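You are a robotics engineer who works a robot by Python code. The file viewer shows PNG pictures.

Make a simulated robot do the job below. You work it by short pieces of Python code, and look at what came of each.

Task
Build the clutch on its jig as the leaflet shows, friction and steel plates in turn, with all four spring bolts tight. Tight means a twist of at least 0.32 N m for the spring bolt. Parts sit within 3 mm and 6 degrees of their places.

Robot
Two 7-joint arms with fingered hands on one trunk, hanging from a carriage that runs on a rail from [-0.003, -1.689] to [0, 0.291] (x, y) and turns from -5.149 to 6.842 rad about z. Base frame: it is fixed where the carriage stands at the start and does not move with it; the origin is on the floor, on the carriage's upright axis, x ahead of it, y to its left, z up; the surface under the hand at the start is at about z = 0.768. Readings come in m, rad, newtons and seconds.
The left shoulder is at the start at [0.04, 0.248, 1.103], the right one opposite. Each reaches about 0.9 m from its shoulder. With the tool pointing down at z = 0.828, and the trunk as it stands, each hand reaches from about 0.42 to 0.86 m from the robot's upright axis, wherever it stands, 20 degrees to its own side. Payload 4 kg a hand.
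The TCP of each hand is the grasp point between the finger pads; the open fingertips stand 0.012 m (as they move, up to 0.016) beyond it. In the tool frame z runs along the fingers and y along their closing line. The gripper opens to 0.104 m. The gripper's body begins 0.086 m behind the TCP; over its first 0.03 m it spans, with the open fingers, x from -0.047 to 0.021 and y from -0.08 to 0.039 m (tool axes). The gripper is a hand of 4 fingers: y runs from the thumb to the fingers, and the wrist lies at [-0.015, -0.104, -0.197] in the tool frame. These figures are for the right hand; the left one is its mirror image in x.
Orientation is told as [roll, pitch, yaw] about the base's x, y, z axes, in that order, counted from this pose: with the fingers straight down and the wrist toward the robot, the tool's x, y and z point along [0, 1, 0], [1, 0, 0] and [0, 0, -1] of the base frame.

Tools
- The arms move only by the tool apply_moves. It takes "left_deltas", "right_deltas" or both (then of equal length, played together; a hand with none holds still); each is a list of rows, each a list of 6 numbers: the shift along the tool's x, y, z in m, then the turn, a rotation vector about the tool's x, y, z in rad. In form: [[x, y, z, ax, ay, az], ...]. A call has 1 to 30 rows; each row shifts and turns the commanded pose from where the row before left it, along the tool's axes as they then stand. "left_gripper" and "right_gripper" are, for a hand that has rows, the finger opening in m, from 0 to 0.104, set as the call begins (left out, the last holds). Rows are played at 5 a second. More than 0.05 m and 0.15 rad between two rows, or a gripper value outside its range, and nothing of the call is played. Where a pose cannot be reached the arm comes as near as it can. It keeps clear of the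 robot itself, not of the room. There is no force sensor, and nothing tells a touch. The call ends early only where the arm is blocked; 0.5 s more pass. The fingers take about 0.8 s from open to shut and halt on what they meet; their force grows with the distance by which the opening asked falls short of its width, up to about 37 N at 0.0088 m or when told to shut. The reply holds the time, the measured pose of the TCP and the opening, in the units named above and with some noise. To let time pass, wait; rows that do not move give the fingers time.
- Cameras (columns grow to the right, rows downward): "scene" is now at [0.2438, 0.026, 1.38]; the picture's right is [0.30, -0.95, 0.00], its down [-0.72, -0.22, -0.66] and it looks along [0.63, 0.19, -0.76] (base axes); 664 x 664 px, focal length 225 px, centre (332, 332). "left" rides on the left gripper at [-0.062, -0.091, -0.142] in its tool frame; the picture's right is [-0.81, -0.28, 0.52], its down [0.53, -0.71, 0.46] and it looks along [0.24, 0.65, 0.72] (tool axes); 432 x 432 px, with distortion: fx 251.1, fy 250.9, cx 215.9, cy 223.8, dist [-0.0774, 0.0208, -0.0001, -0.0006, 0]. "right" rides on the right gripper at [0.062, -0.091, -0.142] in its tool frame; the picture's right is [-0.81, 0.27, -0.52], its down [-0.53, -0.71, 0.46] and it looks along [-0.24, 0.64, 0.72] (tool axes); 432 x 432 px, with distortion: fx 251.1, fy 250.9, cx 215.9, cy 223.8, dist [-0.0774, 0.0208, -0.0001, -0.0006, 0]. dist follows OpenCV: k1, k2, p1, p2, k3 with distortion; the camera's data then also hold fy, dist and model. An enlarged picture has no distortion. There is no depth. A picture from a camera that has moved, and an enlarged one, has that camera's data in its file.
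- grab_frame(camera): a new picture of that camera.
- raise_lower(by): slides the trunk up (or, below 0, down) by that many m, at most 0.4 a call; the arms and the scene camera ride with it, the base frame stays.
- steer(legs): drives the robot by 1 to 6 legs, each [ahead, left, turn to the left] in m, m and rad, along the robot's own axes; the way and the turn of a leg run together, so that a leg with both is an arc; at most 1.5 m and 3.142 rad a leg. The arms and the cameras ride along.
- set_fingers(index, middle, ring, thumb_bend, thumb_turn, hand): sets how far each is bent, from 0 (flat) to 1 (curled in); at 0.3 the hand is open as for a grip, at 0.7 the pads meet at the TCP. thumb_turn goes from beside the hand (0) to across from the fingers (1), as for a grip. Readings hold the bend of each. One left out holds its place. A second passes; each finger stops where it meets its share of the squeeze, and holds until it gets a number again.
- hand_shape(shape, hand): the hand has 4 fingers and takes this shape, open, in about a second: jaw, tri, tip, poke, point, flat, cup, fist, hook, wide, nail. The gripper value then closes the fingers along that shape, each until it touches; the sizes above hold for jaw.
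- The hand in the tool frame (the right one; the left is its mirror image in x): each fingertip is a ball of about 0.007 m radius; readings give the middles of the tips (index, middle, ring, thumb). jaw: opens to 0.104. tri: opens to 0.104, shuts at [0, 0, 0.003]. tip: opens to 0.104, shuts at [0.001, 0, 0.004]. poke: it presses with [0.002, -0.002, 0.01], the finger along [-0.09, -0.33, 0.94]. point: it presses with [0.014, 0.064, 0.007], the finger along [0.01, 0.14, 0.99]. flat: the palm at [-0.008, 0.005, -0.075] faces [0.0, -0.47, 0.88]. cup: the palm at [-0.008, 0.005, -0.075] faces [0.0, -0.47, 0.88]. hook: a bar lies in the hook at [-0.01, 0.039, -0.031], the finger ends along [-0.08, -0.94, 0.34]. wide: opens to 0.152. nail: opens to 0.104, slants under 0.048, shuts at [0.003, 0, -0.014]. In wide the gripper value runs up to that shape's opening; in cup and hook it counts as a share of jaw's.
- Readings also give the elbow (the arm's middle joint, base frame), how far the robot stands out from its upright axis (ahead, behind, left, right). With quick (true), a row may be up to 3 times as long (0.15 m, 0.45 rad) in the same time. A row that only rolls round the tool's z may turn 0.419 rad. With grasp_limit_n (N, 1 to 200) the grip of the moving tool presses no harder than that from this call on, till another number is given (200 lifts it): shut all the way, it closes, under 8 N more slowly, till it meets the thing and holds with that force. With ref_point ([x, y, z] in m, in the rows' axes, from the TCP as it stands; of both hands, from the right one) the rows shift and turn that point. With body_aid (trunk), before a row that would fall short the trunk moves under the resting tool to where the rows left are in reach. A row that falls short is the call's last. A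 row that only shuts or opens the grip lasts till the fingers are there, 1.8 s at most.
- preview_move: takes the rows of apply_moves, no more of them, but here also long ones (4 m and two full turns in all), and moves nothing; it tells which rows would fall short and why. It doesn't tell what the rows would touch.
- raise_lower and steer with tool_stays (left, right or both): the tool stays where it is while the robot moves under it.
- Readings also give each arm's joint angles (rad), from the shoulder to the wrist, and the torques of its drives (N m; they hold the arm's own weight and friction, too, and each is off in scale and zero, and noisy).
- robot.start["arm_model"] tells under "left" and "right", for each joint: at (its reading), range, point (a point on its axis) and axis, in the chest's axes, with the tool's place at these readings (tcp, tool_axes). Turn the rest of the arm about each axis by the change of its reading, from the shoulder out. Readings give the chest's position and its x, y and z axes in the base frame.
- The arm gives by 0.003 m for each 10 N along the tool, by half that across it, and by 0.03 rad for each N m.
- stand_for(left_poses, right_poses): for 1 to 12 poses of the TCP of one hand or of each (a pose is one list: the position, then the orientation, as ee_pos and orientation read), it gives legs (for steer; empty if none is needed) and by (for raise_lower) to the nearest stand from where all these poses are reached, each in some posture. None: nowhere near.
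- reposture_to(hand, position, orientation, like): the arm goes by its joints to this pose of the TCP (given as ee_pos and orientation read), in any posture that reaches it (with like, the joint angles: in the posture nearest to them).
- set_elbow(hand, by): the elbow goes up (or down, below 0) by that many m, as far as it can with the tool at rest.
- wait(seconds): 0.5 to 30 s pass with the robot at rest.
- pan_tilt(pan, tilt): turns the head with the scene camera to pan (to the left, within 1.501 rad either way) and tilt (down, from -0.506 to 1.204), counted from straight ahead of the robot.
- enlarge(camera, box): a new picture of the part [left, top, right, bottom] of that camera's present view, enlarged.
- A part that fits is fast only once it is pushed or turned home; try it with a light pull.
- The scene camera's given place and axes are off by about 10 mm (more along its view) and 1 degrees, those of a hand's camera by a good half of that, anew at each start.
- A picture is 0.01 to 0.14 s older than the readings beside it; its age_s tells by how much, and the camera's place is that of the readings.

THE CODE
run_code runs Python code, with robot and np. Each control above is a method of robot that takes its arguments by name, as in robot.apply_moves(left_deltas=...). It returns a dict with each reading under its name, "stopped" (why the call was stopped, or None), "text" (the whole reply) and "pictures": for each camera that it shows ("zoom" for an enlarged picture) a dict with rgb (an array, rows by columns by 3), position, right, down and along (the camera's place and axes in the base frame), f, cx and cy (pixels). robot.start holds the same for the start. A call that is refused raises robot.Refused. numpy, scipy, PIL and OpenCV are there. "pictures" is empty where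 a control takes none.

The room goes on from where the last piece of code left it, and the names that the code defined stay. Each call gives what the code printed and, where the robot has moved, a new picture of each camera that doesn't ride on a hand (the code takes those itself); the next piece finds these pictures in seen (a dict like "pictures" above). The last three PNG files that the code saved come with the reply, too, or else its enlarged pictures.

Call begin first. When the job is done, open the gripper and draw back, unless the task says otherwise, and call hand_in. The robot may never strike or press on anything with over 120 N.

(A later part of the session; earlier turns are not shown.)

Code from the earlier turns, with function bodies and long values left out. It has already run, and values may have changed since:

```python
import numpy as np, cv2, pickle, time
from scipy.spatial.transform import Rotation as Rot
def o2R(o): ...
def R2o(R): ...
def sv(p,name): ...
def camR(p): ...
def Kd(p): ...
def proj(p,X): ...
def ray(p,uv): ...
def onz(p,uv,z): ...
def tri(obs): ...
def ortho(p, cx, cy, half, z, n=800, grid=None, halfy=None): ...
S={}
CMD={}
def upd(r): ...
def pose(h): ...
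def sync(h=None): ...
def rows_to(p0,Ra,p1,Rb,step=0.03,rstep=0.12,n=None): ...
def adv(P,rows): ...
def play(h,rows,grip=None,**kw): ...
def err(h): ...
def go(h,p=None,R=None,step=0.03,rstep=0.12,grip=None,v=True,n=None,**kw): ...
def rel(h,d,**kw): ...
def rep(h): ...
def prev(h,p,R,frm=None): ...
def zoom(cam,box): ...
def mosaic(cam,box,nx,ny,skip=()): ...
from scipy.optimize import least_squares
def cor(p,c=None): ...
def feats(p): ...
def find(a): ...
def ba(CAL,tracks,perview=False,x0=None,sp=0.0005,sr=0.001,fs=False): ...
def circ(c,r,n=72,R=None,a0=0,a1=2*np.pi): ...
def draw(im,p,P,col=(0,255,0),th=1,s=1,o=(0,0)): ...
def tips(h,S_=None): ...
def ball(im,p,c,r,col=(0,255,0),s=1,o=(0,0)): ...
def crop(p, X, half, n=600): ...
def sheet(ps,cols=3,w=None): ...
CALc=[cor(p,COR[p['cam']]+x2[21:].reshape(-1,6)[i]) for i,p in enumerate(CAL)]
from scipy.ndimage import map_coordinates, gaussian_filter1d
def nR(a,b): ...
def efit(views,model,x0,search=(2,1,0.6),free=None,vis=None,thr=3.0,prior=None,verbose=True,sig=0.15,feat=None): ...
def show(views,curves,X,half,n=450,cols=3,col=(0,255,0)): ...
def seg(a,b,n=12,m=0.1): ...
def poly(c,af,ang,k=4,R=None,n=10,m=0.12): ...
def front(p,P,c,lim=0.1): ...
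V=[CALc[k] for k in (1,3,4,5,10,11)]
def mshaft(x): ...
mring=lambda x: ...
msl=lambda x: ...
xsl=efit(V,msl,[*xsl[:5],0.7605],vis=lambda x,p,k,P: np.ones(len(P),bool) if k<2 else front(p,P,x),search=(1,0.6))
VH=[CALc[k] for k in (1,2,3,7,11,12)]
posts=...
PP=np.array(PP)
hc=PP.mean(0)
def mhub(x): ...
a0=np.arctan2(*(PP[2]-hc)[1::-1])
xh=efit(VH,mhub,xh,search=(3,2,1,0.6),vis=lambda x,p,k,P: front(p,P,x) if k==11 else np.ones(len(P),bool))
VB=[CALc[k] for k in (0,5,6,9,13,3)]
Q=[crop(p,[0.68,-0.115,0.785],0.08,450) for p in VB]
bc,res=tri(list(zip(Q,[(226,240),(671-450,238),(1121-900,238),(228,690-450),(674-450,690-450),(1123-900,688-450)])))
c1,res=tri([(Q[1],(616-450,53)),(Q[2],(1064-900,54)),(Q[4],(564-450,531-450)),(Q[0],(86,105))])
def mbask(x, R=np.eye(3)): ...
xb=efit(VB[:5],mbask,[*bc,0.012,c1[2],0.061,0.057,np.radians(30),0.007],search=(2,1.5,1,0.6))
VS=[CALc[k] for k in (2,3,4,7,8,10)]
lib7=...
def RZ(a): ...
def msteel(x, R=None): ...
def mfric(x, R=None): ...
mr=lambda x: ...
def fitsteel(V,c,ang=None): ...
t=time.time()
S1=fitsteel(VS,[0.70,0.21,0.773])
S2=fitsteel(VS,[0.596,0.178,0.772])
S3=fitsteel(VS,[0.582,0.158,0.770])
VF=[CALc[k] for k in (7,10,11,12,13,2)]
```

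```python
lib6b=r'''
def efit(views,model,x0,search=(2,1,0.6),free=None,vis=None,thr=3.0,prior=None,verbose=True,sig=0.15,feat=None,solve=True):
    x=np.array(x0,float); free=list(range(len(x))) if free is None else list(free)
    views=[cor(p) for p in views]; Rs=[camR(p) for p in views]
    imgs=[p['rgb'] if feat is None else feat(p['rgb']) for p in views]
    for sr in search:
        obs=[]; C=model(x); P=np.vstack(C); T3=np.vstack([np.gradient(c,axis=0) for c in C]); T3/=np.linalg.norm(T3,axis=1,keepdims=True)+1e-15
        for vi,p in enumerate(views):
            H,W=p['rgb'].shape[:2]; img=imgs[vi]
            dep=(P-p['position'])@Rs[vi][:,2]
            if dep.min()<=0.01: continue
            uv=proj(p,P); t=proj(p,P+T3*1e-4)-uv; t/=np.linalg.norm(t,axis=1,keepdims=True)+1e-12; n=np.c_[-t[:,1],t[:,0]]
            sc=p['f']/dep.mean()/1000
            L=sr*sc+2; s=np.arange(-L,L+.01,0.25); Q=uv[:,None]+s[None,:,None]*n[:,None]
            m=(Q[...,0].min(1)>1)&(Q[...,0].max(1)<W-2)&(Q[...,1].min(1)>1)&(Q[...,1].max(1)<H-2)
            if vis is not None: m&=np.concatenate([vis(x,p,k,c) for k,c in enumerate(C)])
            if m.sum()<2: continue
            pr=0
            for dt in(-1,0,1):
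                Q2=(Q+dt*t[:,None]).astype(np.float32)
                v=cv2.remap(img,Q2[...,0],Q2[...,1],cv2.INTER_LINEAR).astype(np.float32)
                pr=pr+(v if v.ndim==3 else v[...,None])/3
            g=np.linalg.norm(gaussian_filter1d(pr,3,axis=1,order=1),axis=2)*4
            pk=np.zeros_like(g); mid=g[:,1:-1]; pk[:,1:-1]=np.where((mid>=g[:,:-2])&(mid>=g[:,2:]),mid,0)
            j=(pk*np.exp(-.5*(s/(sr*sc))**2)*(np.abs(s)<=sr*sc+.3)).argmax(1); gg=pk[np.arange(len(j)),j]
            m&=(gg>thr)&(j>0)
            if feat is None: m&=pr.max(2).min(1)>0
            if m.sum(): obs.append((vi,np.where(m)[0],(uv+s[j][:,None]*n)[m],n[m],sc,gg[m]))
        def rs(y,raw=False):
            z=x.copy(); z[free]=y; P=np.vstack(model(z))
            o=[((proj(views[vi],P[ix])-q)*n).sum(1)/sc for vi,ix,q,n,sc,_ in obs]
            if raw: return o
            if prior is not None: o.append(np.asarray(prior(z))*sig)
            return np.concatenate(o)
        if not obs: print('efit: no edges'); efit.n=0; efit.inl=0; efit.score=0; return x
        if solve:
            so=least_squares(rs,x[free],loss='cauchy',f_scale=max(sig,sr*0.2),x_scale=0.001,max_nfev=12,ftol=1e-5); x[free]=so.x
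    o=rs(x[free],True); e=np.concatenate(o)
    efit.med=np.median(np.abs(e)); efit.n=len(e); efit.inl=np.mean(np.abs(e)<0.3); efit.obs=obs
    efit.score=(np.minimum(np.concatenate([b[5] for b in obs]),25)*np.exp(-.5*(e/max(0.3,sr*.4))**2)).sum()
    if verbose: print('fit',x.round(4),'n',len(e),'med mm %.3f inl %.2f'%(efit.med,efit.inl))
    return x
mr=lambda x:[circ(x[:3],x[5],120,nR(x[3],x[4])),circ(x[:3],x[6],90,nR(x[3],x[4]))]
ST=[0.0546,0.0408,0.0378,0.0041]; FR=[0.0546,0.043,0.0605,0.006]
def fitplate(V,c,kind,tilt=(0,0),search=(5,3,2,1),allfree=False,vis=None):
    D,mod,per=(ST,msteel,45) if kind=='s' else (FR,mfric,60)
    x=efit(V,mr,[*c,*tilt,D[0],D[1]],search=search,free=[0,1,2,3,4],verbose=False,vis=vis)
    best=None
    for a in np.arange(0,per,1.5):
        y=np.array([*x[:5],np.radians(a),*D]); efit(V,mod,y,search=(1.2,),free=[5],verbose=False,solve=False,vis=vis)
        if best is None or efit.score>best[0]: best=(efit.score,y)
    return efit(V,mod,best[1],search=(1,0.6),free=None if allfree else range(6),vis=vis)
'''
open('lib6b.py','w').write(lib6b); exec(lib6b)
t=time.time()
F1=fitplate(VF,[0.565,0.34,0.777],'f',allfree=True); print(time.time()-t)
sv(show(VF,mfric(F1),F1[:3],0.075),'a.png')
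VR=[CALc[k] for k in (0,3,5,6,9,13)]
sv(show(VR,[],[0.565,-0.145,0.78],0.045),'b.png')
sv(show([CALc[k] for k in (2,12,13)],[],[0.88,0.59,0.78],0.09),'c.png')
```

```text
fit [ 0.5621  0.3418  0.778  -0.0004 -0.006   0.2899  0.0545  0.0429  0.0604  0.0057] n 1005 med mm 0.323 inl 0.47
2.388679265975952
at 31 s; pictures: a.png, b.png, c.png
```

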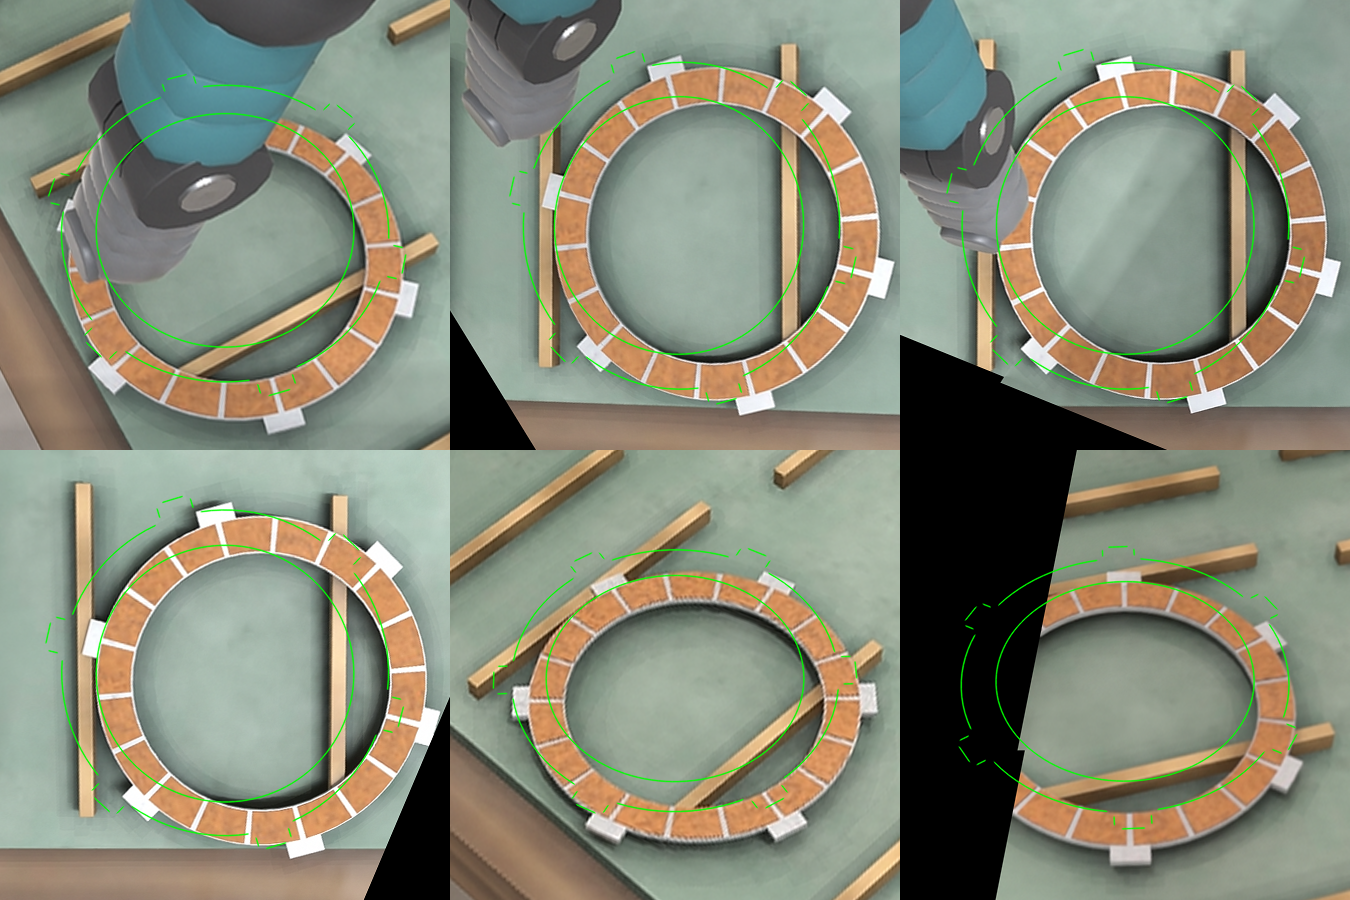

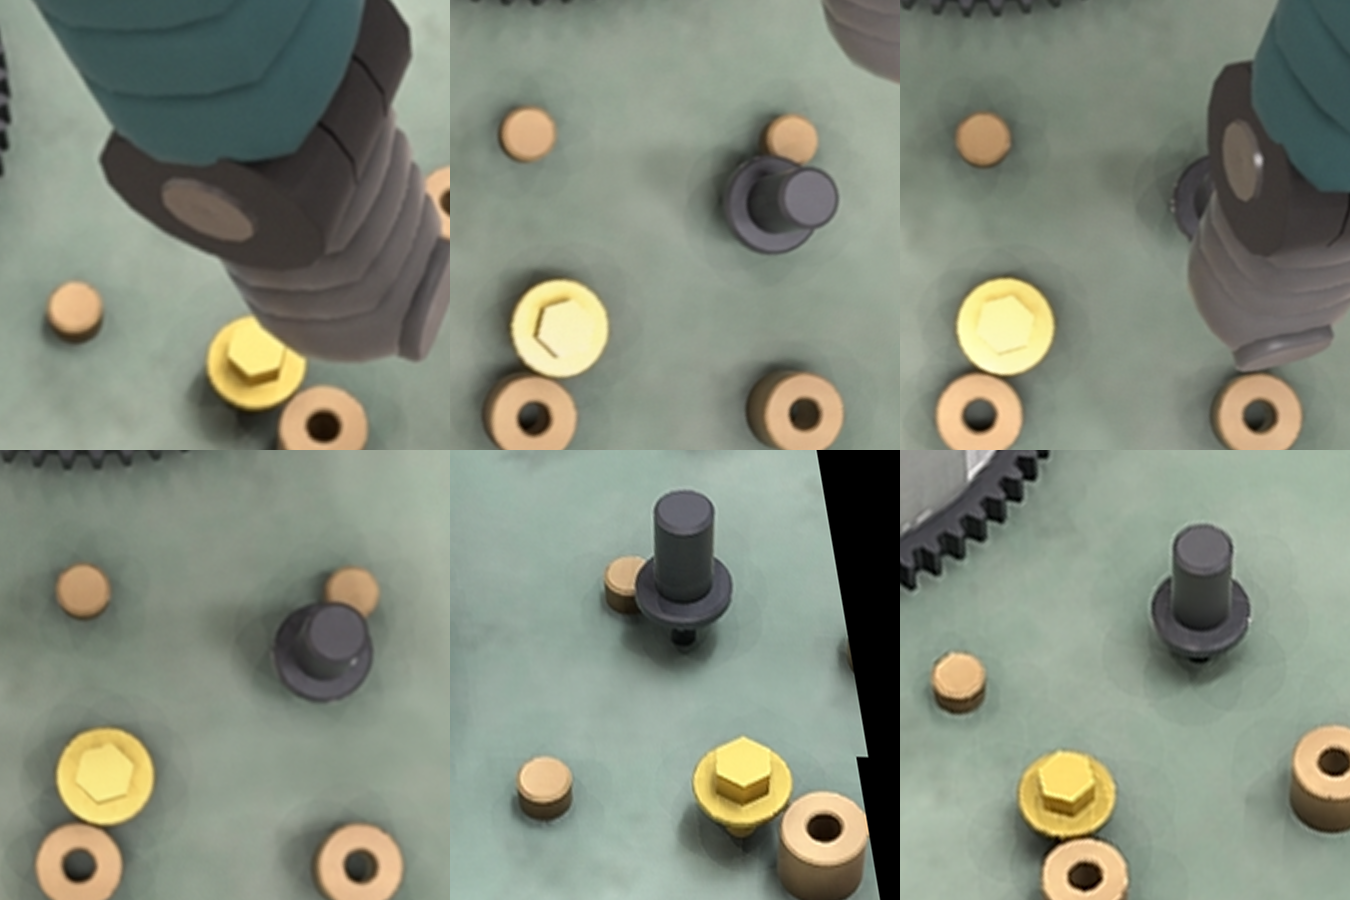

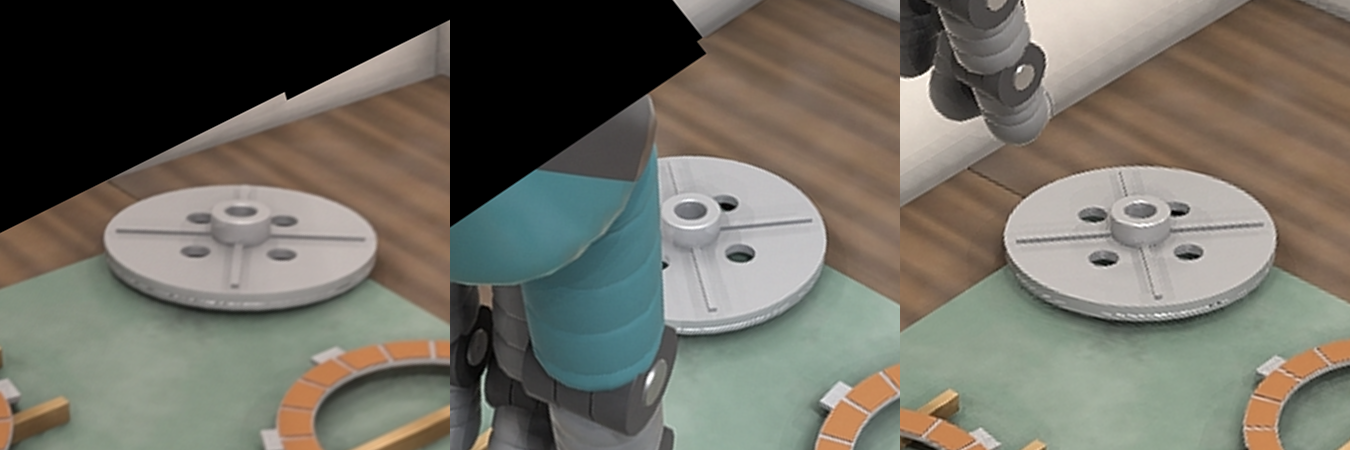

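```python
F1=fitplate(VF,[0.560,0.330,0.777],'f',allfree=True)
sc=CALc[13]
sv(ortho(sc,0.72,0.42,0.26,0.777,n=1100,grid=0.05,halfy=0.30),'a.png')
sv(ortho(sc,0.72,-0.17,0.26,0.777,n=1200,grid=0.05,halfy=0.33),'b.png')
```

```text
fit [ 0.5593  0.3299  0.7779 -0.0061 -0.0041  0.2651  0.0552  0.0428  0.0601  0.0061] n 1523 med mm 0.084 inl 0.86
at 31 s; pictures: a.png, b.png
```

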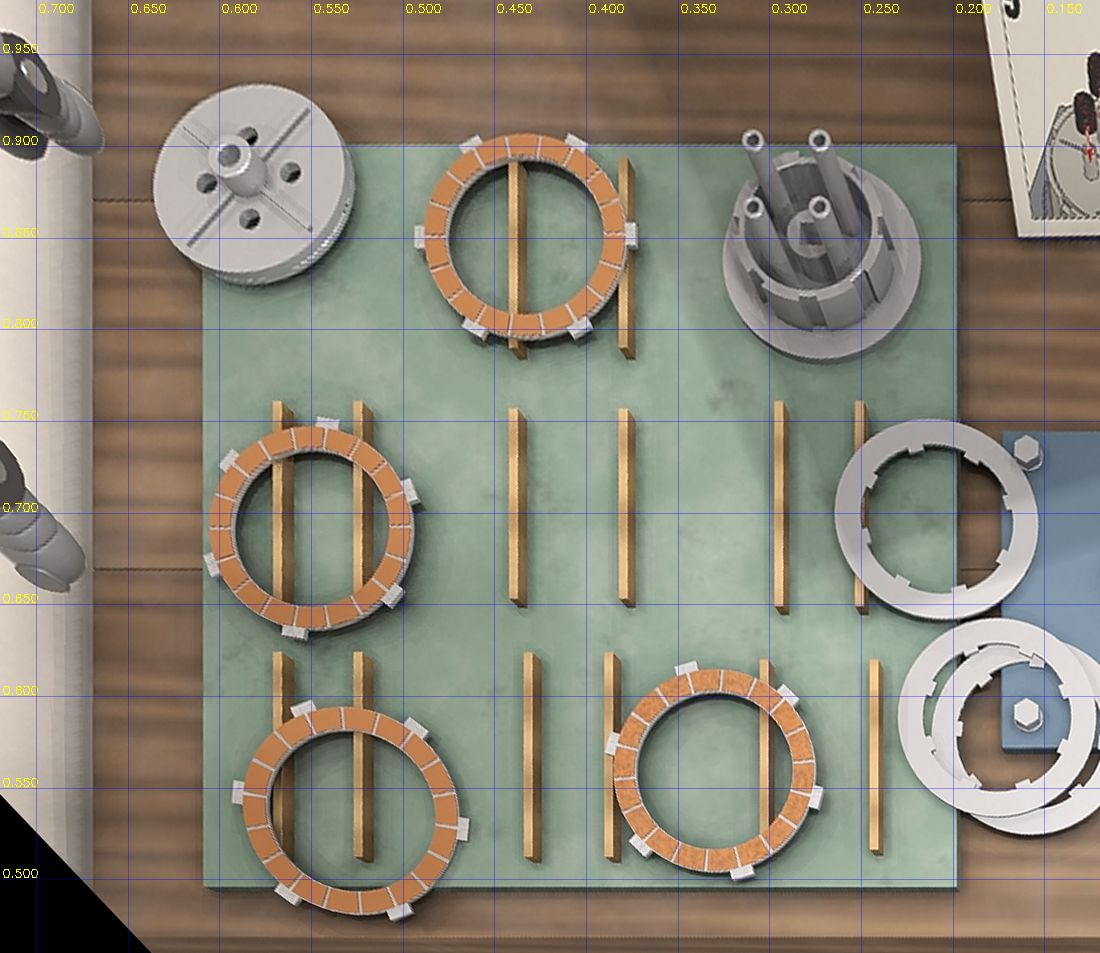

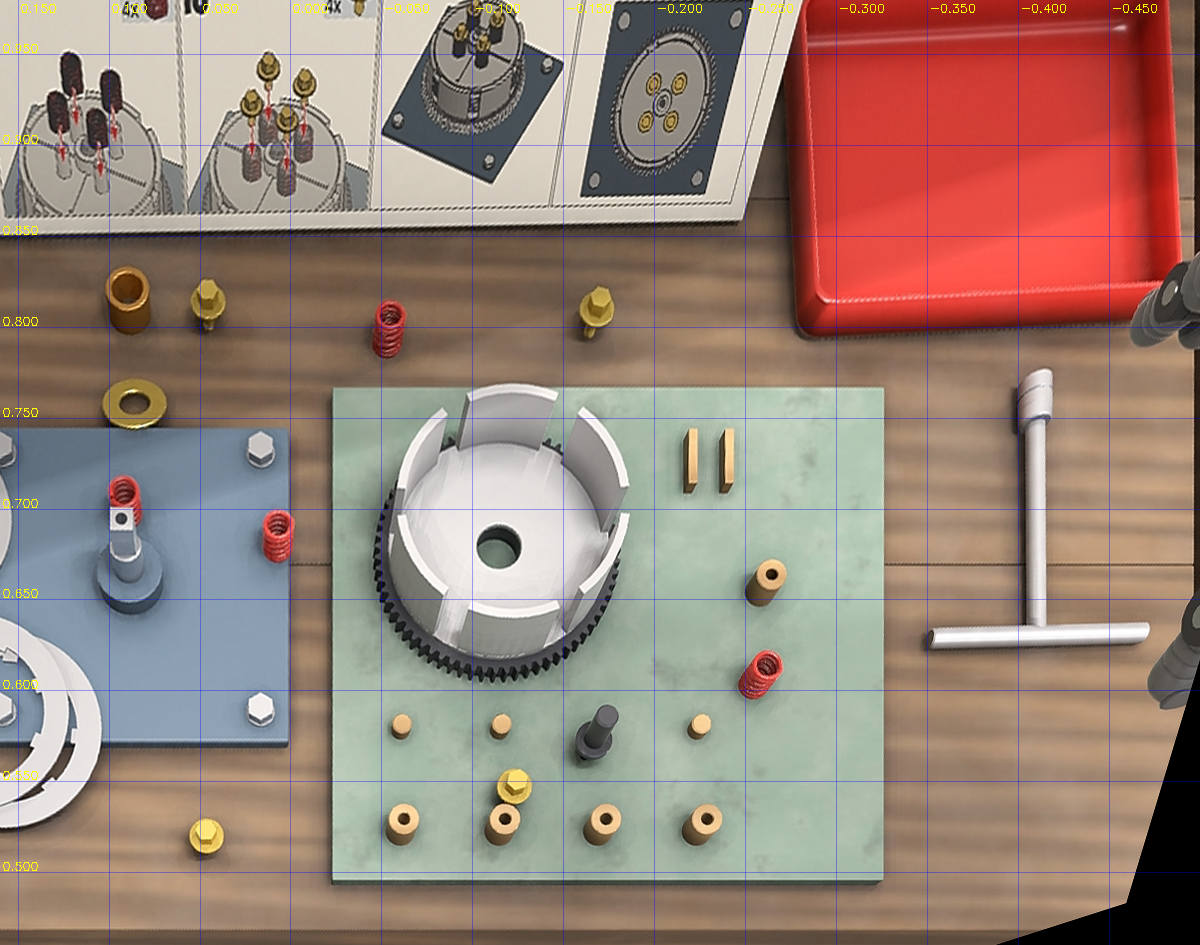

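```python
lib8=r'''
AM=robot.start['arm_model']
def fk(h,q,full=False):
    m=AM[h]; R=np.eye(3); t=np.zeros(3); pts=[];axs=[]
    for i in range(7):
        a=np.array(m['axis'][i]); a=a/np.linalg.norm(a); p=np.array(m['point'][i])
        pts.append(R@p+t); axs.append(R@a)
        Ri=Rot.from_rotvec(a*(q[i]-m['at'][i])).as_matrix(); t=t+R@(p-Ri@p); R=R@Ri
    P=R@np.array(m['tcp'])+t; RR=R@np.array(m['tool_axes']).T
    if full: return P,RR,np.array(pts),np.array(axs)
    return P,RR
def jac(h,q):
    P,RR,pts,axs=fk(h,q,True); return np.vstack([np.cross(axs,P-pts).T,axs.T])
def ik(h,p,R,q0,it=60,mid=0.0):
    q=np.array(q0,float); rg=np.array(AM[h]['range'])
    for k in range(it):
        P,RR,pts,axs=fk(h,q,True); J=np.vstack([np.cross(axs,P-pts).T,0.3*axs.T])
        e=np.r_[p-P,0.3*Rot.from_matrix(R@RR.T).as_rotvec()]
        if np.linalg.norm(e)<2e-4 and (mid==0 or k>25): break
        Ji=J.T@np.linalg.inv(J@J.T+1e-4*np.eye(6)); dq=Ji@e
        if mid and k<it-10:
            u=(q-rg.mean(1))/(rg[:,1]-rg[:,0])*2; dq+=(np.eye(7)-Ji@J)@(-mid*u**3)
        dq*=min(1,0.4/max(1e-9,np.abs(dq).max())); q=np.clip(q+dq,rg[:,0]+.03,rg[:,1]-.03)
    return q,np.linalg.norm(e)
def chest(): return np.array(S['chest position']),np.array(S['chest axes']).T
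def grip(h,g,lim=None,n=1):
    kw={} if lim is None else {'grasp_limit_n':lim}
    return play(h,[[0.]*6]*n,grip=g,**kw)
def shape(h,s): return upd(robot.hand_shape(shape=s,hand=h))
def fing(h): print(h,S[h+'_shape'],'gap',S[h+'_finger_gap'],'bend',S[h+'_bend'],'tips mm',(np.array(S[h+'_fingertips'])*1000).round(1).tolist())
'''
open('lib8.py','w').write(lib8); exec(lib8)
for h in('left','right'):
    P,RR=fk(h,S[h+'_joint angles']); c,Rc=chest(); print(c+Rc@P,S[h+'_ee_pos'],R2o(Rc@RR))
FT={}
for s_,gs in (('wide',[0.152,0.135,0.12,0.11,0.1,0.08]),('tip',[0.104,0.08,0.06,0.04,0.025,0.015,0.005]),('nail',[0.104,0.06,0.048,0.04,0.03,0.024,0.015,0.005]),('tri',[0.104,0.06,0.04,0.02,0.005]),('jaw',[0.104,0.08,0.06,0.04,0.02])):
    shape('right',s_)
    for g in gs:
        grip('right',g,n=2); print(g,end=' '); fing('right'); FT[s_,g]=(np.array(S['right_fingertips']),S['right_bend'])
grip('right',0.104)
```

```text
[0.519  0.3585 1.0808] [0.5205, 0.3587, 1.0803] [-0.0086  0.0007  0.0046]
[ 0.5193 -0.281   1.0204] [0.5199, -0.2802, 1.0205] [ 0.0023  0.0018 -0.0007]
0.152 right wide gap 0.1514 bend [0.14, 0.16, 0.13, 0.0, 1.0] tips mm [[5.8, 82.2, -13.9], [-10.7, 83.0, -13.4], [-28.9, 83.4, -16.9], [0.1, -83.9, -14.4]]
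0.135 right wide gap 0.1338 bend [0.24, 0.23, 0.2, 0.0, 1.0] tips mm [[6.6, 71.1, -6.7], [-10.7, 72.8, -4.7], [-28.5, 74.9, -9.0], [0.6, -72.5, -5.4]]
0.12 right wide gap 0.1193 bend [0.27, 0.26, 0.25, 0.07, 0.98] tips mm [[6.4, 65.2, -0.9], [-11.4, 65.9, 0.2], [-26.4, 68.4, -4.9], [0.9, -64.9, -2.1]]
0.11 right wide gap 0.1107 bend [0.3, 0.28, 0.28, 0.37, 0.97] tips mm [[5.7, 60.6, 1.9], [-10.3, 62.1, 2.2], [-27.1, 62.9, -1.7], [0.0, -61.9, 0.3]]
0.1 right wide gap 0.0965 bend [0.33, 0.32, 0.31, 0.17, 0.97] tips mm [[5.9, 55.7, 3.8], [-10.7, 57.5, 4.4], [-26.7, 58.2, -0.1], [-0.2, -56.0, 2.9]]
0.08 right wide gap 0.0786 bend [0.4, 0.4, 0.39, 0.4, 0.99] tips mm [[5.7, 45.9, 3.4], [-11.6, 47.0, 4.0], [-26.7, 48.6, 0.1], [-0.5, -46.5, 2.7]]
0.104 right tip gap 0.0969 bend [0.31, 0.93, 0.95, 0.34, 0.98] tips mm [[0.1, 56.5, 2.6], [-8.8, -3.7, -46.7], [-24.6, -6.5, -54.7], [1.0, -59.3, 1.6]]
0.08 right tip gap 0.0803 bend [0.39, 0.93, 0.95, 0.4, 0.99] tips mm [[-0.1, 46.5, 4.1], [-8.8, -3.7, -46.7], [-24.6, -6.5, -54.7], [0.0, -47.7, 3.2]]
0.06 right tip gap 0.0596 bend [0.47, 0.93, 0.95, 0.48, 1.0] tips mm [[-0.2, 36.9, 4.0], [-8.8, -3.7, -46.7], [-24.6, -6.5, -54.7], [-0.5, -37.3, 3.2]]
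0.04 right tip gap 0.0392 bend [0.54, 0.93, 0.95, 0.55, 1.0] tips mm [[-0.1, 26.8, 3.5], [-8.8, -3.7, -46.7], [-24.6, -6.5, -54.7], [-0.2, -27.3, 3.6]]
0.025 right tip gap 0.0239 bend [0.6, 0.93, 0.95, 0.62, 1.0] tips mm [[0.3, 19.4, 3.9], [-8.8, -3.7, -46.7], [-24.6, -6.5, -54.7], [-0.4, -19.9, 2.7]]
0.015 right tip gap 0.0119 bend [0.64, 0.93, 0.95, 0.65, 1.0] tips mm [[0.6, 14.5, 3.2], [-8.8, -3.7, -46.7], [-24.6, -6.5, -54.7], [0.3, -15.4, 3.7]]
0.005 right tip gap 0.0062 bend [0.68, 0.93, 0.95, 0.68, 1.0] tips mm [[1.0, 8.5, 4.3], [-8.8, -3.7, -46.7], [-24.6, -6.5, -54.7], [0.4, -8.8, 1.8]]
0.104 right nail gap 0.0966 bend [0.31, 0.93, 0.95, 0.33, 0.98] tips mm [[0.6, 57.4, 2.6], [-8.8, -3.7, -46.7], [-24.6, -6.5, -54.7], [0.1, -59.1, 2.4]]
0.06 right nail gap 0.0606 bend [0.51, 0.93, 0.95, 0.38, 1.0] tips mm [[0.1, 36.8, -3.5], [-8.8, -3.7, -46.7], [-24.6, -6.5, -54.7], [-0.1, -37.6, -5.7]]
0.048 right nail gap 0.048 bend [0.6, 0.93, 0.95, 0.39, 1.0] tips mm [[0.6, 31.4, -14.1], [-8.8, -3.7, -46.7], [-25.3, -7.1, -56.4], [1.2, -30.9, -13.9]]
0.04 right nail gap 0.0397 bend [0.65, 0.93, 0.95, 0.43, 1.0] tips mm [[2.0, 26.8, -14.1], [-8.8, -3.7, -46.7], [-25.3, -7.1, -56.4], [2.0, -26.7, -14.9]]
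0.03 right nail gap 0.0282 bend [0.72, 0.94, 0.96, 0.5, 1.0] tips mm [[2.5, 19.7, -14.7], [-9.4, -4.2, -47.9], [-25.3, -7.1, -56.4], [1.9, -21.5, -15.6]]
0.024 right nail gap 0.024 bend [0.72, 0.93, 0.95, 0.5, 1.0] tips mm [[2.6, 18.8, -13.7], [-10.1, -3.5, -47.1], [-25.3, -7.1, -56.4], [2.2, -19.3, -15.4]]
0.015 right nail gap 0.0148 bend [0.73, 0.93, 0.95, 0.5, 1.0] tips mm [[3.5, 15.5, -13.8], [-10.1, -3.5, -47.1], [-25.3, -7.1, -56.4], [1.7, -14.9, -14.9]]
0.005 right nail gap 0.0036 bend [0.75, 0.93, 0.95, 0.5, 1.0] tips mm [[4.0, 9.6, -13.7], [-8.7, -3.4, -47.2], [-25.5, -6.6, -55.4], [2.5, -10.1, -15.0]]
0.104 right tri gap 0.0983 bend [0.3, 0.3, 0.95, 0.34, 0.97] tips mm [[9.4, 58.9, 3.1], [-8.7, 59.8, 4.4], [-25.5, -6.6, -55.4], [0.0, -60.1, 1.1]]
0.06 right tri gap 0.0585 bend [0.47, 0.47, 0.95, 0.48, 1.0] tips mm [[9.1, 36.6, 3.9], [-8.4, 37.1, 4.2], [-25.5, -6.6, -55.4], [-0.8, -37.3, 3.0]]
0.04 right tri gap 0.0407 bend [0.55, 0.55, 0.95, 0.55, 1.0] tips mm [[9.1, 27.3, 3.5], [-9.2, 27.0, 3.9], [-25.5, -6.6, -55.4], [-0.5, -28.0, 3.5]]
0.02 right tri gap 0.0192 bend [0.62, 0.63, 0.95, 0.63, 1.0] tips mm [[9.2, 16.6, 4.0], [-8.8, 16.9, 4.7], [-25.5, -6.6, -55.4], [-0.4, -16.9, 3.5]]
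0.005 right tri gap 0.0058 bend [0.67, 0.68, 0.95, 0.68, 1.0] tips mm [[9.7, 10.1, 4.1], [-8.7, 9.6, 3.7], [-25.5, -6.6, -55.4], [0.1, -10.1, 3.4]]
0.104 right jaw gap 0.1025 bend [0.3, 0.3, 0.3, 0.3, 0.97] tips mm [[6.4, 58.2, 3.3], [-10.9, 58.7, 3.9], [-27.1, 59.9, -0.2], [-0.2, -59.5, 2.6]]
0.08 right jaw gap 0.0811 bend [0.39, 0.39, 0.39, 0.39, 0.99] tips mm [[5.7, 46.7, 3.4], [-11.2, 46.6, 3.9], [-27.2, 48.4, 0.0], [0.3, -46.2, 2.5]]
0.06 right jaw gap 0.0605 bend [0.47, 0.47, 0.47, 0.46, 1.0] tips mm [[5.9, 36.6, 4.0], [-11.3, 35.9, 4.4], [-26.9, 37.7, 0.2], [-0.2, -38.5, 2.7]]
0.04 right jaw gap 0.0391 bend [0.55, 0.54, 0.54, 0.55, 1.0] tips mm [[6.2, 28.0, 4.3], [-10.7, 27.5, 4.3], [-27.8, 28.7, 0.0], [0.0, -27.9, 3.5]]
0.02 right jaw gap 0.0179 bend [0.62, 0.62, 0.62, 0.63, 1.0] tips mm [[5.2, 16.2, 4.4], [-10.8, 17.4, 4.6], [-26.7, 17.3, 0.3], [0.3, -18.0, 3.2]]
at 77 s; pictures: scene
```

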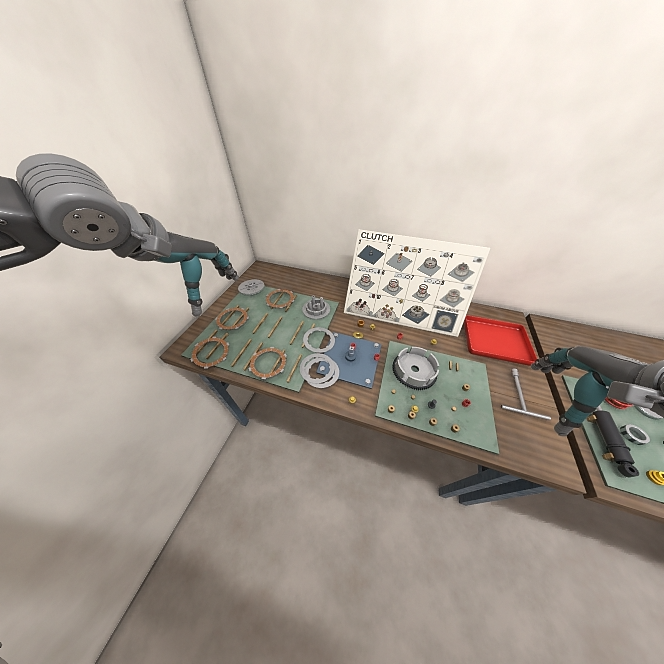

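```python
def yawrange(h,p,q0,ch,y0=0,pitch=0):
    p=np.array(p)-np.array(ch)
    q,e=ik(h,p,o2R([0,pitch,y0]),q0,100,mid=0.1)
    if e>1e-3: return None
    out=[]
    for s in(-1,1):
        qq=q.copy(); y=y0
        while abs(y-y0)<4:
            q2,e=ik(h,p,o2R([0,pitch,y+s*0.1]),qq,15)
            if e>1e-3: break
            qq=q2; y+=s*0.1
        out.append(round(y,1))
    return q.round(2),out,(fk(h,q,True)[2][3]+ch).round(2)
qA=[1.73,0.82,-1.40,1.87,-1.94,1.49,-2.10]; qB=[1.73,0.82,-1.40,1.87,1.2,-1.49,1.04]
for h,cy in(('right',0.0),('right',0.15),('right',0.28),('left',0.0),('left',-0.1)):
  for cz in(1.1025,1.2,1.3):
    for q0 in(qA,qB):
        print(h,cy,cz,yawrange(h,[0.665,0.089,0.85],q0,np.array([0,cy,cz])))
print(S['left_joint angles'],S['right_joint angles'])
```

```text
right 0.0 1.1025 (array([ 1.6 , -0.02, -1.79,  1.06, -2.05,  1.12, -1.88]), [-0.7, 0.7], array([ 0.36, -0.21,  1.11]))
right 0.0 1.1025 (array([ 1.4 , -0.  , -1.46,  1.06,  0.79, -1.28,  1.14]), [-0.7, 1.5], array([ 0.36, -0.22,  1.05]))
right 0.0 1.2 (array([ 1.43, -0.07, -1.85,  0.94, -2.17,  1.01, -1.84]), [-0.5, 0.7], array([ 0.36, -0.2 ,  1.15]))
right 0.0 1.2 (array([ 1.23, -0.05, -1.46,  0.94,  0.63, -1.15,  1.15]), [-0.6, 1.3], array([ 0.34, -0.2 ,  1.09]))
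right 0.0 1.3 (array([ 1.23, -0.2 , -1.89,  0.62, -2.25,  0.84, -1.88]), [-0.2, 0.6], array([ 0.33, -0.15,  1.19]))
right 0.0 1.3 (array([ 1.07, -0.19, -1.44,  0.62,  0.5 , -0.93,  1.11]), [-0.2, 1.0], array([ 0.32, -0.16,  1.15]))
right 0.15 1.1025 (array([ 1.6 ,  0.42, -1.75,  1.43, -2.13,  1.1 , -1.94]), [-1.5, 0.7], array([ 0.35, -0.2 ,  1.1 ]))
right 0.15 1.1025 (array([ 1.37,  0.42, -1.43,  1.43,  0.82, -1.26,  1.08]), [-1.5, 1.8], array([ 0.34, -0.2 ,  1.04]))
right 0.15 1.2 (array([ 1.44,  0.37, -1.8 ,  1.34, -2.27,  0.98, -1.87]), [-1.4, 0.7], array([ 0.35, -0.19,  1.15]))
right 0.15 1.2 (array([ 1.19,  0.38, -1.44,  1.33,  0.67, -1.13,  1.1 ]), [-1.4, 1.7], array([ 0.33, -0.19,  1.09]))
right 0.15 1.3 (array([ 1.27,  0.28, -1.84,  1.13, -2.39,  0.84, -1.82]), [-1.1, 0.6], array([ 0.34, -0.16,  1.2 ]))
right 0.15 1.3 (array([ 1.03,  0.29, -1.43,  1.13,  0.53, -0.97,  1.1 ]), [-1.1, 1.4], array([ 0.32, -0.16,  1.14]))
right 0.28 1.1025 (array([ 1.53,  0.73, -1.66,  1.56, -2.13,  1.05, -2.14]), [-2.0, 0.5], array([ 0.3 , -0.16,  1.09]))
right 0.28 1.1025 (array([ 1.32,  0.72, -1.37,  1.56,  0.89, -1.17,  0.91]), [-1.5, 1.9], array([ 0.3 , -0.16,  1.04]))
right 0.28 1.2 (array([ 1.38,  0.68, -1.71,  1.46, -2.28,  0.91, -2.06]), [-1.8, 0.5], array([ 0.31, -0.15,  1.15]))
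right 0.28 1.2 (array([ 1.16,  0.68, -1.39,  1.46,  0.75, -1.03,  0.95]), [-1.8, 1.7], array([ 0.29, -0.15,  1.1 ]))
right 0.28 1.3 (array([ 1.23,  0.58, -1.75,  1.27, -2.4 ,  0.75, -1.99]), [-1.5, 0.5], array([ 0.31, -0.12,  1.2 ]))
right 0.28 1.3 (array([ 1.01,  0.58, -1.39,  1.27,  0.62, -0.86,  0.97]), [-1.5, 1.4], array([ 0.29, -0.12,  1.15]))
left 0.0 1.1025 (array([ 1.59,  0.49, -1.74,  1.47, -2.14,  1.09, -1.97]), [-0.6, 1.7], array([0.34, 0.37, 1.1 ]))
left 0.0 1.1025 (array([ 1.36,  0.49, -1.42,  1.47,  0.83, -1.24,  1.05]), [-1.9, 1.7], array([0.33, 0.37, 1.04]))
left 0.0 1.2 (array([ 1.43,  0.44, -1.79,  1.38, -2.28,  0.97, -1.9 ]), [-0.6, 1.5], array([0.34, 0.36, 1.15]))
left 0.0 1.2 (array([ 1.19,  0.45, -1.43,  1.38,  0.68, -1.12,  1.07]), [-1.7, 1.5], array([0.32, 0.36, 1.09]))
left 0.0 1.3 (array([ 1.27,  0.35, -1.82,  1.18, -2.4 ,  0.83, -1.85]), [-0.6, 1.2], array([0.34, 0.33, 1.2 ]))
left 0.0 1.3 (array([ 1.03,  0.36, -1.42,  1.18,  0.54, -0.95,  1.08]), [-1.4, 1.2], array([0.31, 0.34, 1.14]))
left -0.1 1.1025 (array([ 1.53,  0.73, -1.66,  1.55, -2.13,  1.05, -2.13]), [-0.5, 2.0], array([0.3 , 0.34, 1.09]))
left -0.1 1.1025 (array([ 1.32,  0.72, -1.37,  1.55,  0.89, -1.17,  0.91]), [-1.9, 1.5], array([0.3 , 0.34, 1.04]))
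left -0.1 1.2 (array([ 1.38,  0.68, -1.71,  1.46, -2.28,  0.91, -2.05]), [-0.5, 1.8], array([0.31, 0.33, 1.15]))
left -0.1 1.2 (array([ 1.16,  0.67, -1.39,  1.46,  0.75, -1.03,  0.95]), [-1.7, 1.8], array([0.29, 0.33, 1.1 ]))
left -0.1 1.3 (array([ 1.23,  0.58, -1.75,  1.27, -2.4 ,  0.75, -1.99]), [-0.5, 1.5], array([0.31, 0.3 , 1.2 ]))
left -0.1 1.3 (array([ 1.01,  0.58, -1.39,  1.27,  0.62, -0.86,  0.97]), [-1.4, 1.5], array([0.29, 0.3 , 1.15]))
[-0.188, 2.061, 0.428, 1.941, 1.74, -1.031, 0.63] [1.691, 1.213, -1.374, 2.08, -1.873, 1.401, -2.265]
at 77 s; pictures: none, as the robot has not moved
```

```python
r=upd(robot.raise_lower(by=0.15)); print(r['stopped'])
r=upd(robot.steer(legs=[[0,-0.25,0]])); print(r['text']); sync()
c,Rc=chest()
for h in('right','left'):
    p=np.array([0.55,c[1]+(0.28 if h=='left' else -0.28),1.17])
    q,e=ik(h,Rc.T@(p-c),Rc.T@o2R([0,0,0]),qB,100,mid=0.1); print(q,e)
    try:
        r=upd(robot.reposture_to(hand=h,position=p.tolist(),orientation=[0,0,0],like=q.tolist())); print(r['stopped'],S[h+'_joint angles'],S[h+'_ee_pos'],S[h+'_elbow'])
    except robot.Refused as ex: print('refused',ex)
sync()
```

```text
None
time_s: 83.4
left_ee_pos: [0.522, 0.111, 1.2286]
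left_orientation: [-0.005, 0.002, -0.005]
left_finger_gap: 0.1037
left_shape: jaw
left_bend: [0.3, 0.3, 0.3, 0.3, 0.97]
left_fingertips: [[-0.006, 0.0575, 0.0034], [0.0112, 0.0584, 0.0042], [0.0277, 0.0591, 0.0003], [0.0003, -0.0586, 0.002]]
left_joint angles: [-0.19, 2.058, 0.431, 1.939, 1.74, -1.03, 0.62]
left_joint torques: [9.49, 7.98, 6.74, -3.12, -0.43, 0.49, 0.16]
left_elbow: [0.1018, 0.2815, 1.4064]
right_ee_pos: [0.5198, -0.5293, 1.1708]
right_orientation: [0.0, 0.001, 0.001]
right_finger_gap: 0.0951
right_shape: jaw
right_bend: [0.31, 0.3, 0.3, 0.34, 0.97]
right_fingertips: [[0.0061, 0.0584, 0.0028], [-0.0117, 0.0589, 0.0044], [-0.0268, 0.0599, -0.0002], [-0.0003, -0.0599, 0.0007]]
right_joint angles: [1.707, 1.215, -1.391, 2.08, -1.871, 1.396, -2.264]
right_joint torques: [7.95, -2.77, 11.01, -0.54, -0.43, -0.81, 0.01]
right_elbow: [0.1804, -0.7901, 1.2785]
trunk travel left (down, up): [-0.374, 0.389]
robot x, y, heading: [0.0003, -0.2472, 0.002]
stands out: [0.596, 0.094, 0.61, 0.614]
chest position: [0.0004, -0.2494, 1.2515]
chest axes: [[1.0, -0.0001, 0.0], [0.0001, 1.0, -0.0002], [0.0, 0.0002, 1.0]]
head pan, tilt: [0.302, 0.855]
[ 1.5869  1.1351 -1.2685  1.976   1.2259 -1.4208  0.8272] 1.7025844054229417e-05
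None [1.496, 1.127, -1.178, 1.981, 1.196, -1.442, 0.819] [0.5499, -0.5301, 1.1705] [0.2058, -0.7788, 1.2559]
[ 1.5877  1.135  -1.2685  1.9759  1.2261 -1.4216  0.8268] 1.704844262811609e-05
None [1.482, 1.126, -1.176, 1.986, 1.183, -1.442, 0.824] [0.5502, 0.0301, 1.1696] [0.2049, 0.2809, 1.2567]
at 94 s; pictures: scene
```

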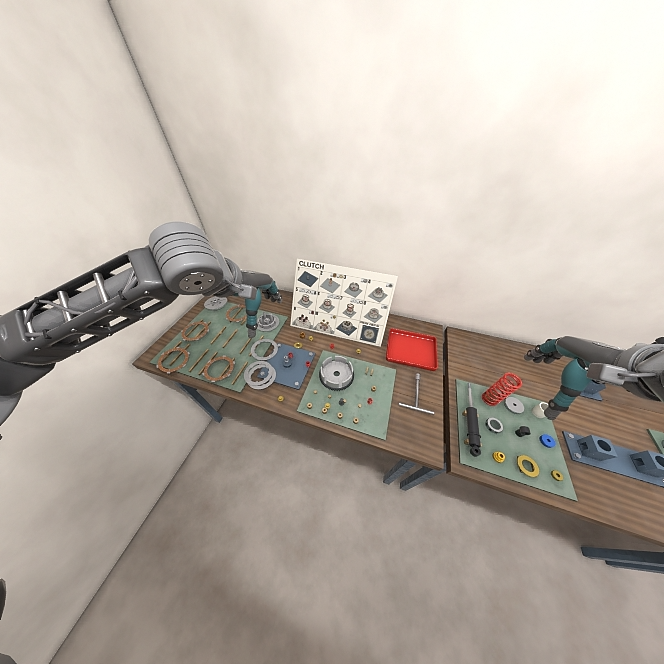

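```python
Rv=Rot.from_rotvec([0,0.45,0]).as_matrix()@o2R([0,0,-np.pi/2]); pv=[0.58,-0.2,1.36]
t_=prev('left',pv,Rv); print(t_)
if t_.startswith('every'):
    go('left',pv,Rv); upd(robot.pan_tilt(pan=0.0,tilt=0.4))
    def look(cam,X,half):
        p=robot.grab_frame(camera=cam)['pictures'][cam] if cam not in LASTP or LASTP[cam][0]!=S['time_s'] else LASTP[cam][1]
        p['cam']=cam; LASTP[cam]=(S['time_s'],p); pc=cor(p); X=np.array(X,float)
        v=X-pc['position']; v/=np.linalg.norm(v); a=np.cross(v,[0.3,0.2,1]); a/=np.linalg.norm(a)
        uv=proj(pc,circ(X,half,16,R=np.c_[a,np.cross(v,a),v])); N=p['rgb'].shape[0]
        c=(uv.min(0)+uv.max(0))/2; w=min(N,max((uv.max(0)-uv.min(0)).max(),N/7))/2
        c=np.clip(c,w,N-w)
        q=zoom(cam,[round(c[0]-w),round(c[1]-w),round(c[0]+w),round(c[1]+w)]); q['S']=dict(S); return q
    LASTP={}
    out=[]
    for s_,g in (('wide',0.125),('wide',0.109),('tip',0.024),('nail',0.036),('nail',0.014),('tri',0.024)):
        shape('left',s_); grip('left',g,n=2); fing('left')
        p_,R_=pose('left'); q=cor(look('scene',p_-R_[:,2]*0.02,0.085))
        out.append(q)
    FP=out
    o2=[]
    for q in FP:
        p_=np.array(q['S']['left_ee_pos']); c=crop(q,p_-R_[:,2]*0.02,0.085,660)
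        for t_ in tips('left',q['S']): ball(c['rgb'],c,t_,0.007)
        o2.append(c)
    sv(sheet(o2,3),'a.png')
```

```text
left hand would fall short: row 11 (row 11: joint 6 at its end (1 is at the shoulder); short by 0.019 m and 0.105 rad; the last pose is in reach with the trunk moved by 0.1 m; with body_aid the robot looks for a place from which the rows are in reach)
left fingertips at the last pose, as now bent (base frame): [[0.573, -0.257, 1.361], [0.587, -0.258, 1.353], [0.605, -0.259, 1.349], [0.579, -0.14, 1.359]]
at 96 s; pictures: scene
```

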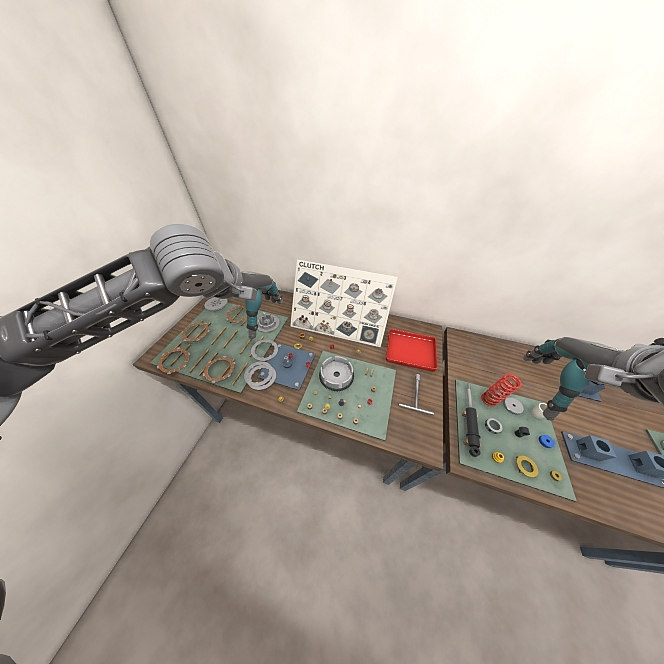

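```python
lib9=r'''
LASTP={}
def look(cam,X,half):
    if cam not in LASTP or LASTP[cam][0]!=S['time_s']:
        LASTP[cam]=(S['time_s'],robot.grab_frame(camera=cam)['pictures'][cam])
    p=LASTP[cam][1]; p['cam']=cam; pc=cor(p); X=np.array(X,float)
    v=X-pc['position']; v/=np.linalg.norm(v); a=np.cross(v,[0.3,0.2,1]); a/=np.linalg.norm(a)
    uv=proj(pc,circ(X,half,16,R=np.c_[a,np.cross(v,a),v])); N=p['rgb'].shape[0]
    c=(uv.min(0)+uv.max(0))/2; w=min(N,max((uv.max(0)-uv.min(0)).max(),N/7))/2
    c=np.clip(c,w,N-w)
    q=zoom(cam,[round(c[0]-w),round(c[1]-w),round(c[0]+w),round(c[1]+w)]); q['S']=dict(S); return q
def look2(cam,X,half,n=2):
    if cam not in LASTP or LASTP[cam][0]!=S['time_s']:
        LASTP[cam]=(S['time_s'],robot.grab_frame(camera=cam)['pictures'][cam])
    p=LASTP[cam][1]; p['cam']=cam; pc=cor(p); X=np.array(X,float)
    v=X-pc['position']; v/=np.linalg.norm(v); a=np.cross(v,[0.3,0.2,1]); a/=np.linalg.norm(a)
    uv=proj(pc,circ(X,half,16,R=np.c_[a,np.cross(v,a),v])); N=p['rgb'].shape[0]
    c=(uv.min(0)+uv.max(0))/2; w=min(N,max((uv.max(0)-uv.min(0)).max(),N/7))/2
    c=np.clip(c,w,N-w)
    return mosaic(cam,[c[0]-w,c[1]-w,c[0]+w,c[1]+w],n,n)
def okgo(h,p,R,**kw):
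    t=prev(h,p,CMD[h][1] if R is None else R)
    if not t.startswith('every'): raise RuntimeError(t)
    return go(h,p,R,**kw)
'''
open('lib9.py','w').write(lib9); exec(lib9)
Rv=np.array([[0.8,0,-0.6],[0.6,0,0.8],[0,-1,0]]).T; pv=[0.55,-0.23,1.30]
okgo('left',pv,Rv); upd(robot.pan_tilt(pan=0.0,tilt=0.6))
FP=[]
for s_,g in (('wide',0.125),('wide',0.109),('tip',0.024),('nail',0.036),('nail',0.014),('tri',0.024)):
    shape('left',s_); grip('left',g,n=2); fing('left')
    p_,R_=pose('left'); FP.append(cor(look('scene',p_-R_[:,2]*0.02,0.085)))
o2=[]
for q in FP:
    p_=np.array(q['S']['left_ee_pos']); c=crop(q,p_-R_[:,2]*0.02,0.085,660)
    for t_ in tips('left',q['S']): ball(c['rgb'],c,t_,0.007)
    o2.append(c)
sv(sheet(o2,3),'a.png')
```

```text
left p [ 0.5512 -0.2301  1.2993] o [-1.577 -0.93   0.   ] err mm [ 1.2 -0.1 -0.7] rad [-0.004 -0.003 -0.005] gap 0.1037
left wide gap 0.1239 bend [0.25, 0.24, 0.23, 0.0, 1.0] tips mm [[-6.1, 69.2, -2.8], [10.8, 69.7, -2.4], [28.3, 70.1, -6.0], [0.2, -70.3, -3.7]]
left wide gap 0.1074 bend [0.28, 0.29, 0.29, 0.36, 0.97] tips mm [[-5.2, 60.9, 2.2], [11.8, 62.6, 2.8], [28.3, 62.1, -0.9], [-0.2, -62.1, 0.5]]
left tip gap 0.0229 bend [0.61, 0.93, 0.95, 0.61, 1.0] tips mm [[-0.2, 17.4, 4.1], [8.9, -3.9, -46.7], [24.4, -6.7, -55.4], [-0.3, -19.0, 3.3]]
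left nail gap 0.0359 bend [0.68, 0.93, 0.95, 0.47, 1.0] tips mm [[-1.7, 24.6, -14.9], [8.9, -4.0, -48.1], [24.5, -7.1, -56.8], [-0.8, -24.6, -15.1]]
left nail gap 0.0141 bend [0.73, 0.93, 0.95, 0.5, 1.0] tips mm [[-3.6, 14.5, -14.1], [8.3, -4.4, -46.7], [25.6, -6.6, -55.5], [-2.6, -14.2, -15.2]]
left tri gap 0.0234 bend [0.61, 0.61, 0.95, 0.61, 1.0] tips mm [[-8.0, 18.4, 3.6], [9.1, 17.7, 3.5], [25.6, -6.6, -55.5], [-0.1, -19.9, 3.1]]
at 121 s; pictures: scene, a.png
```

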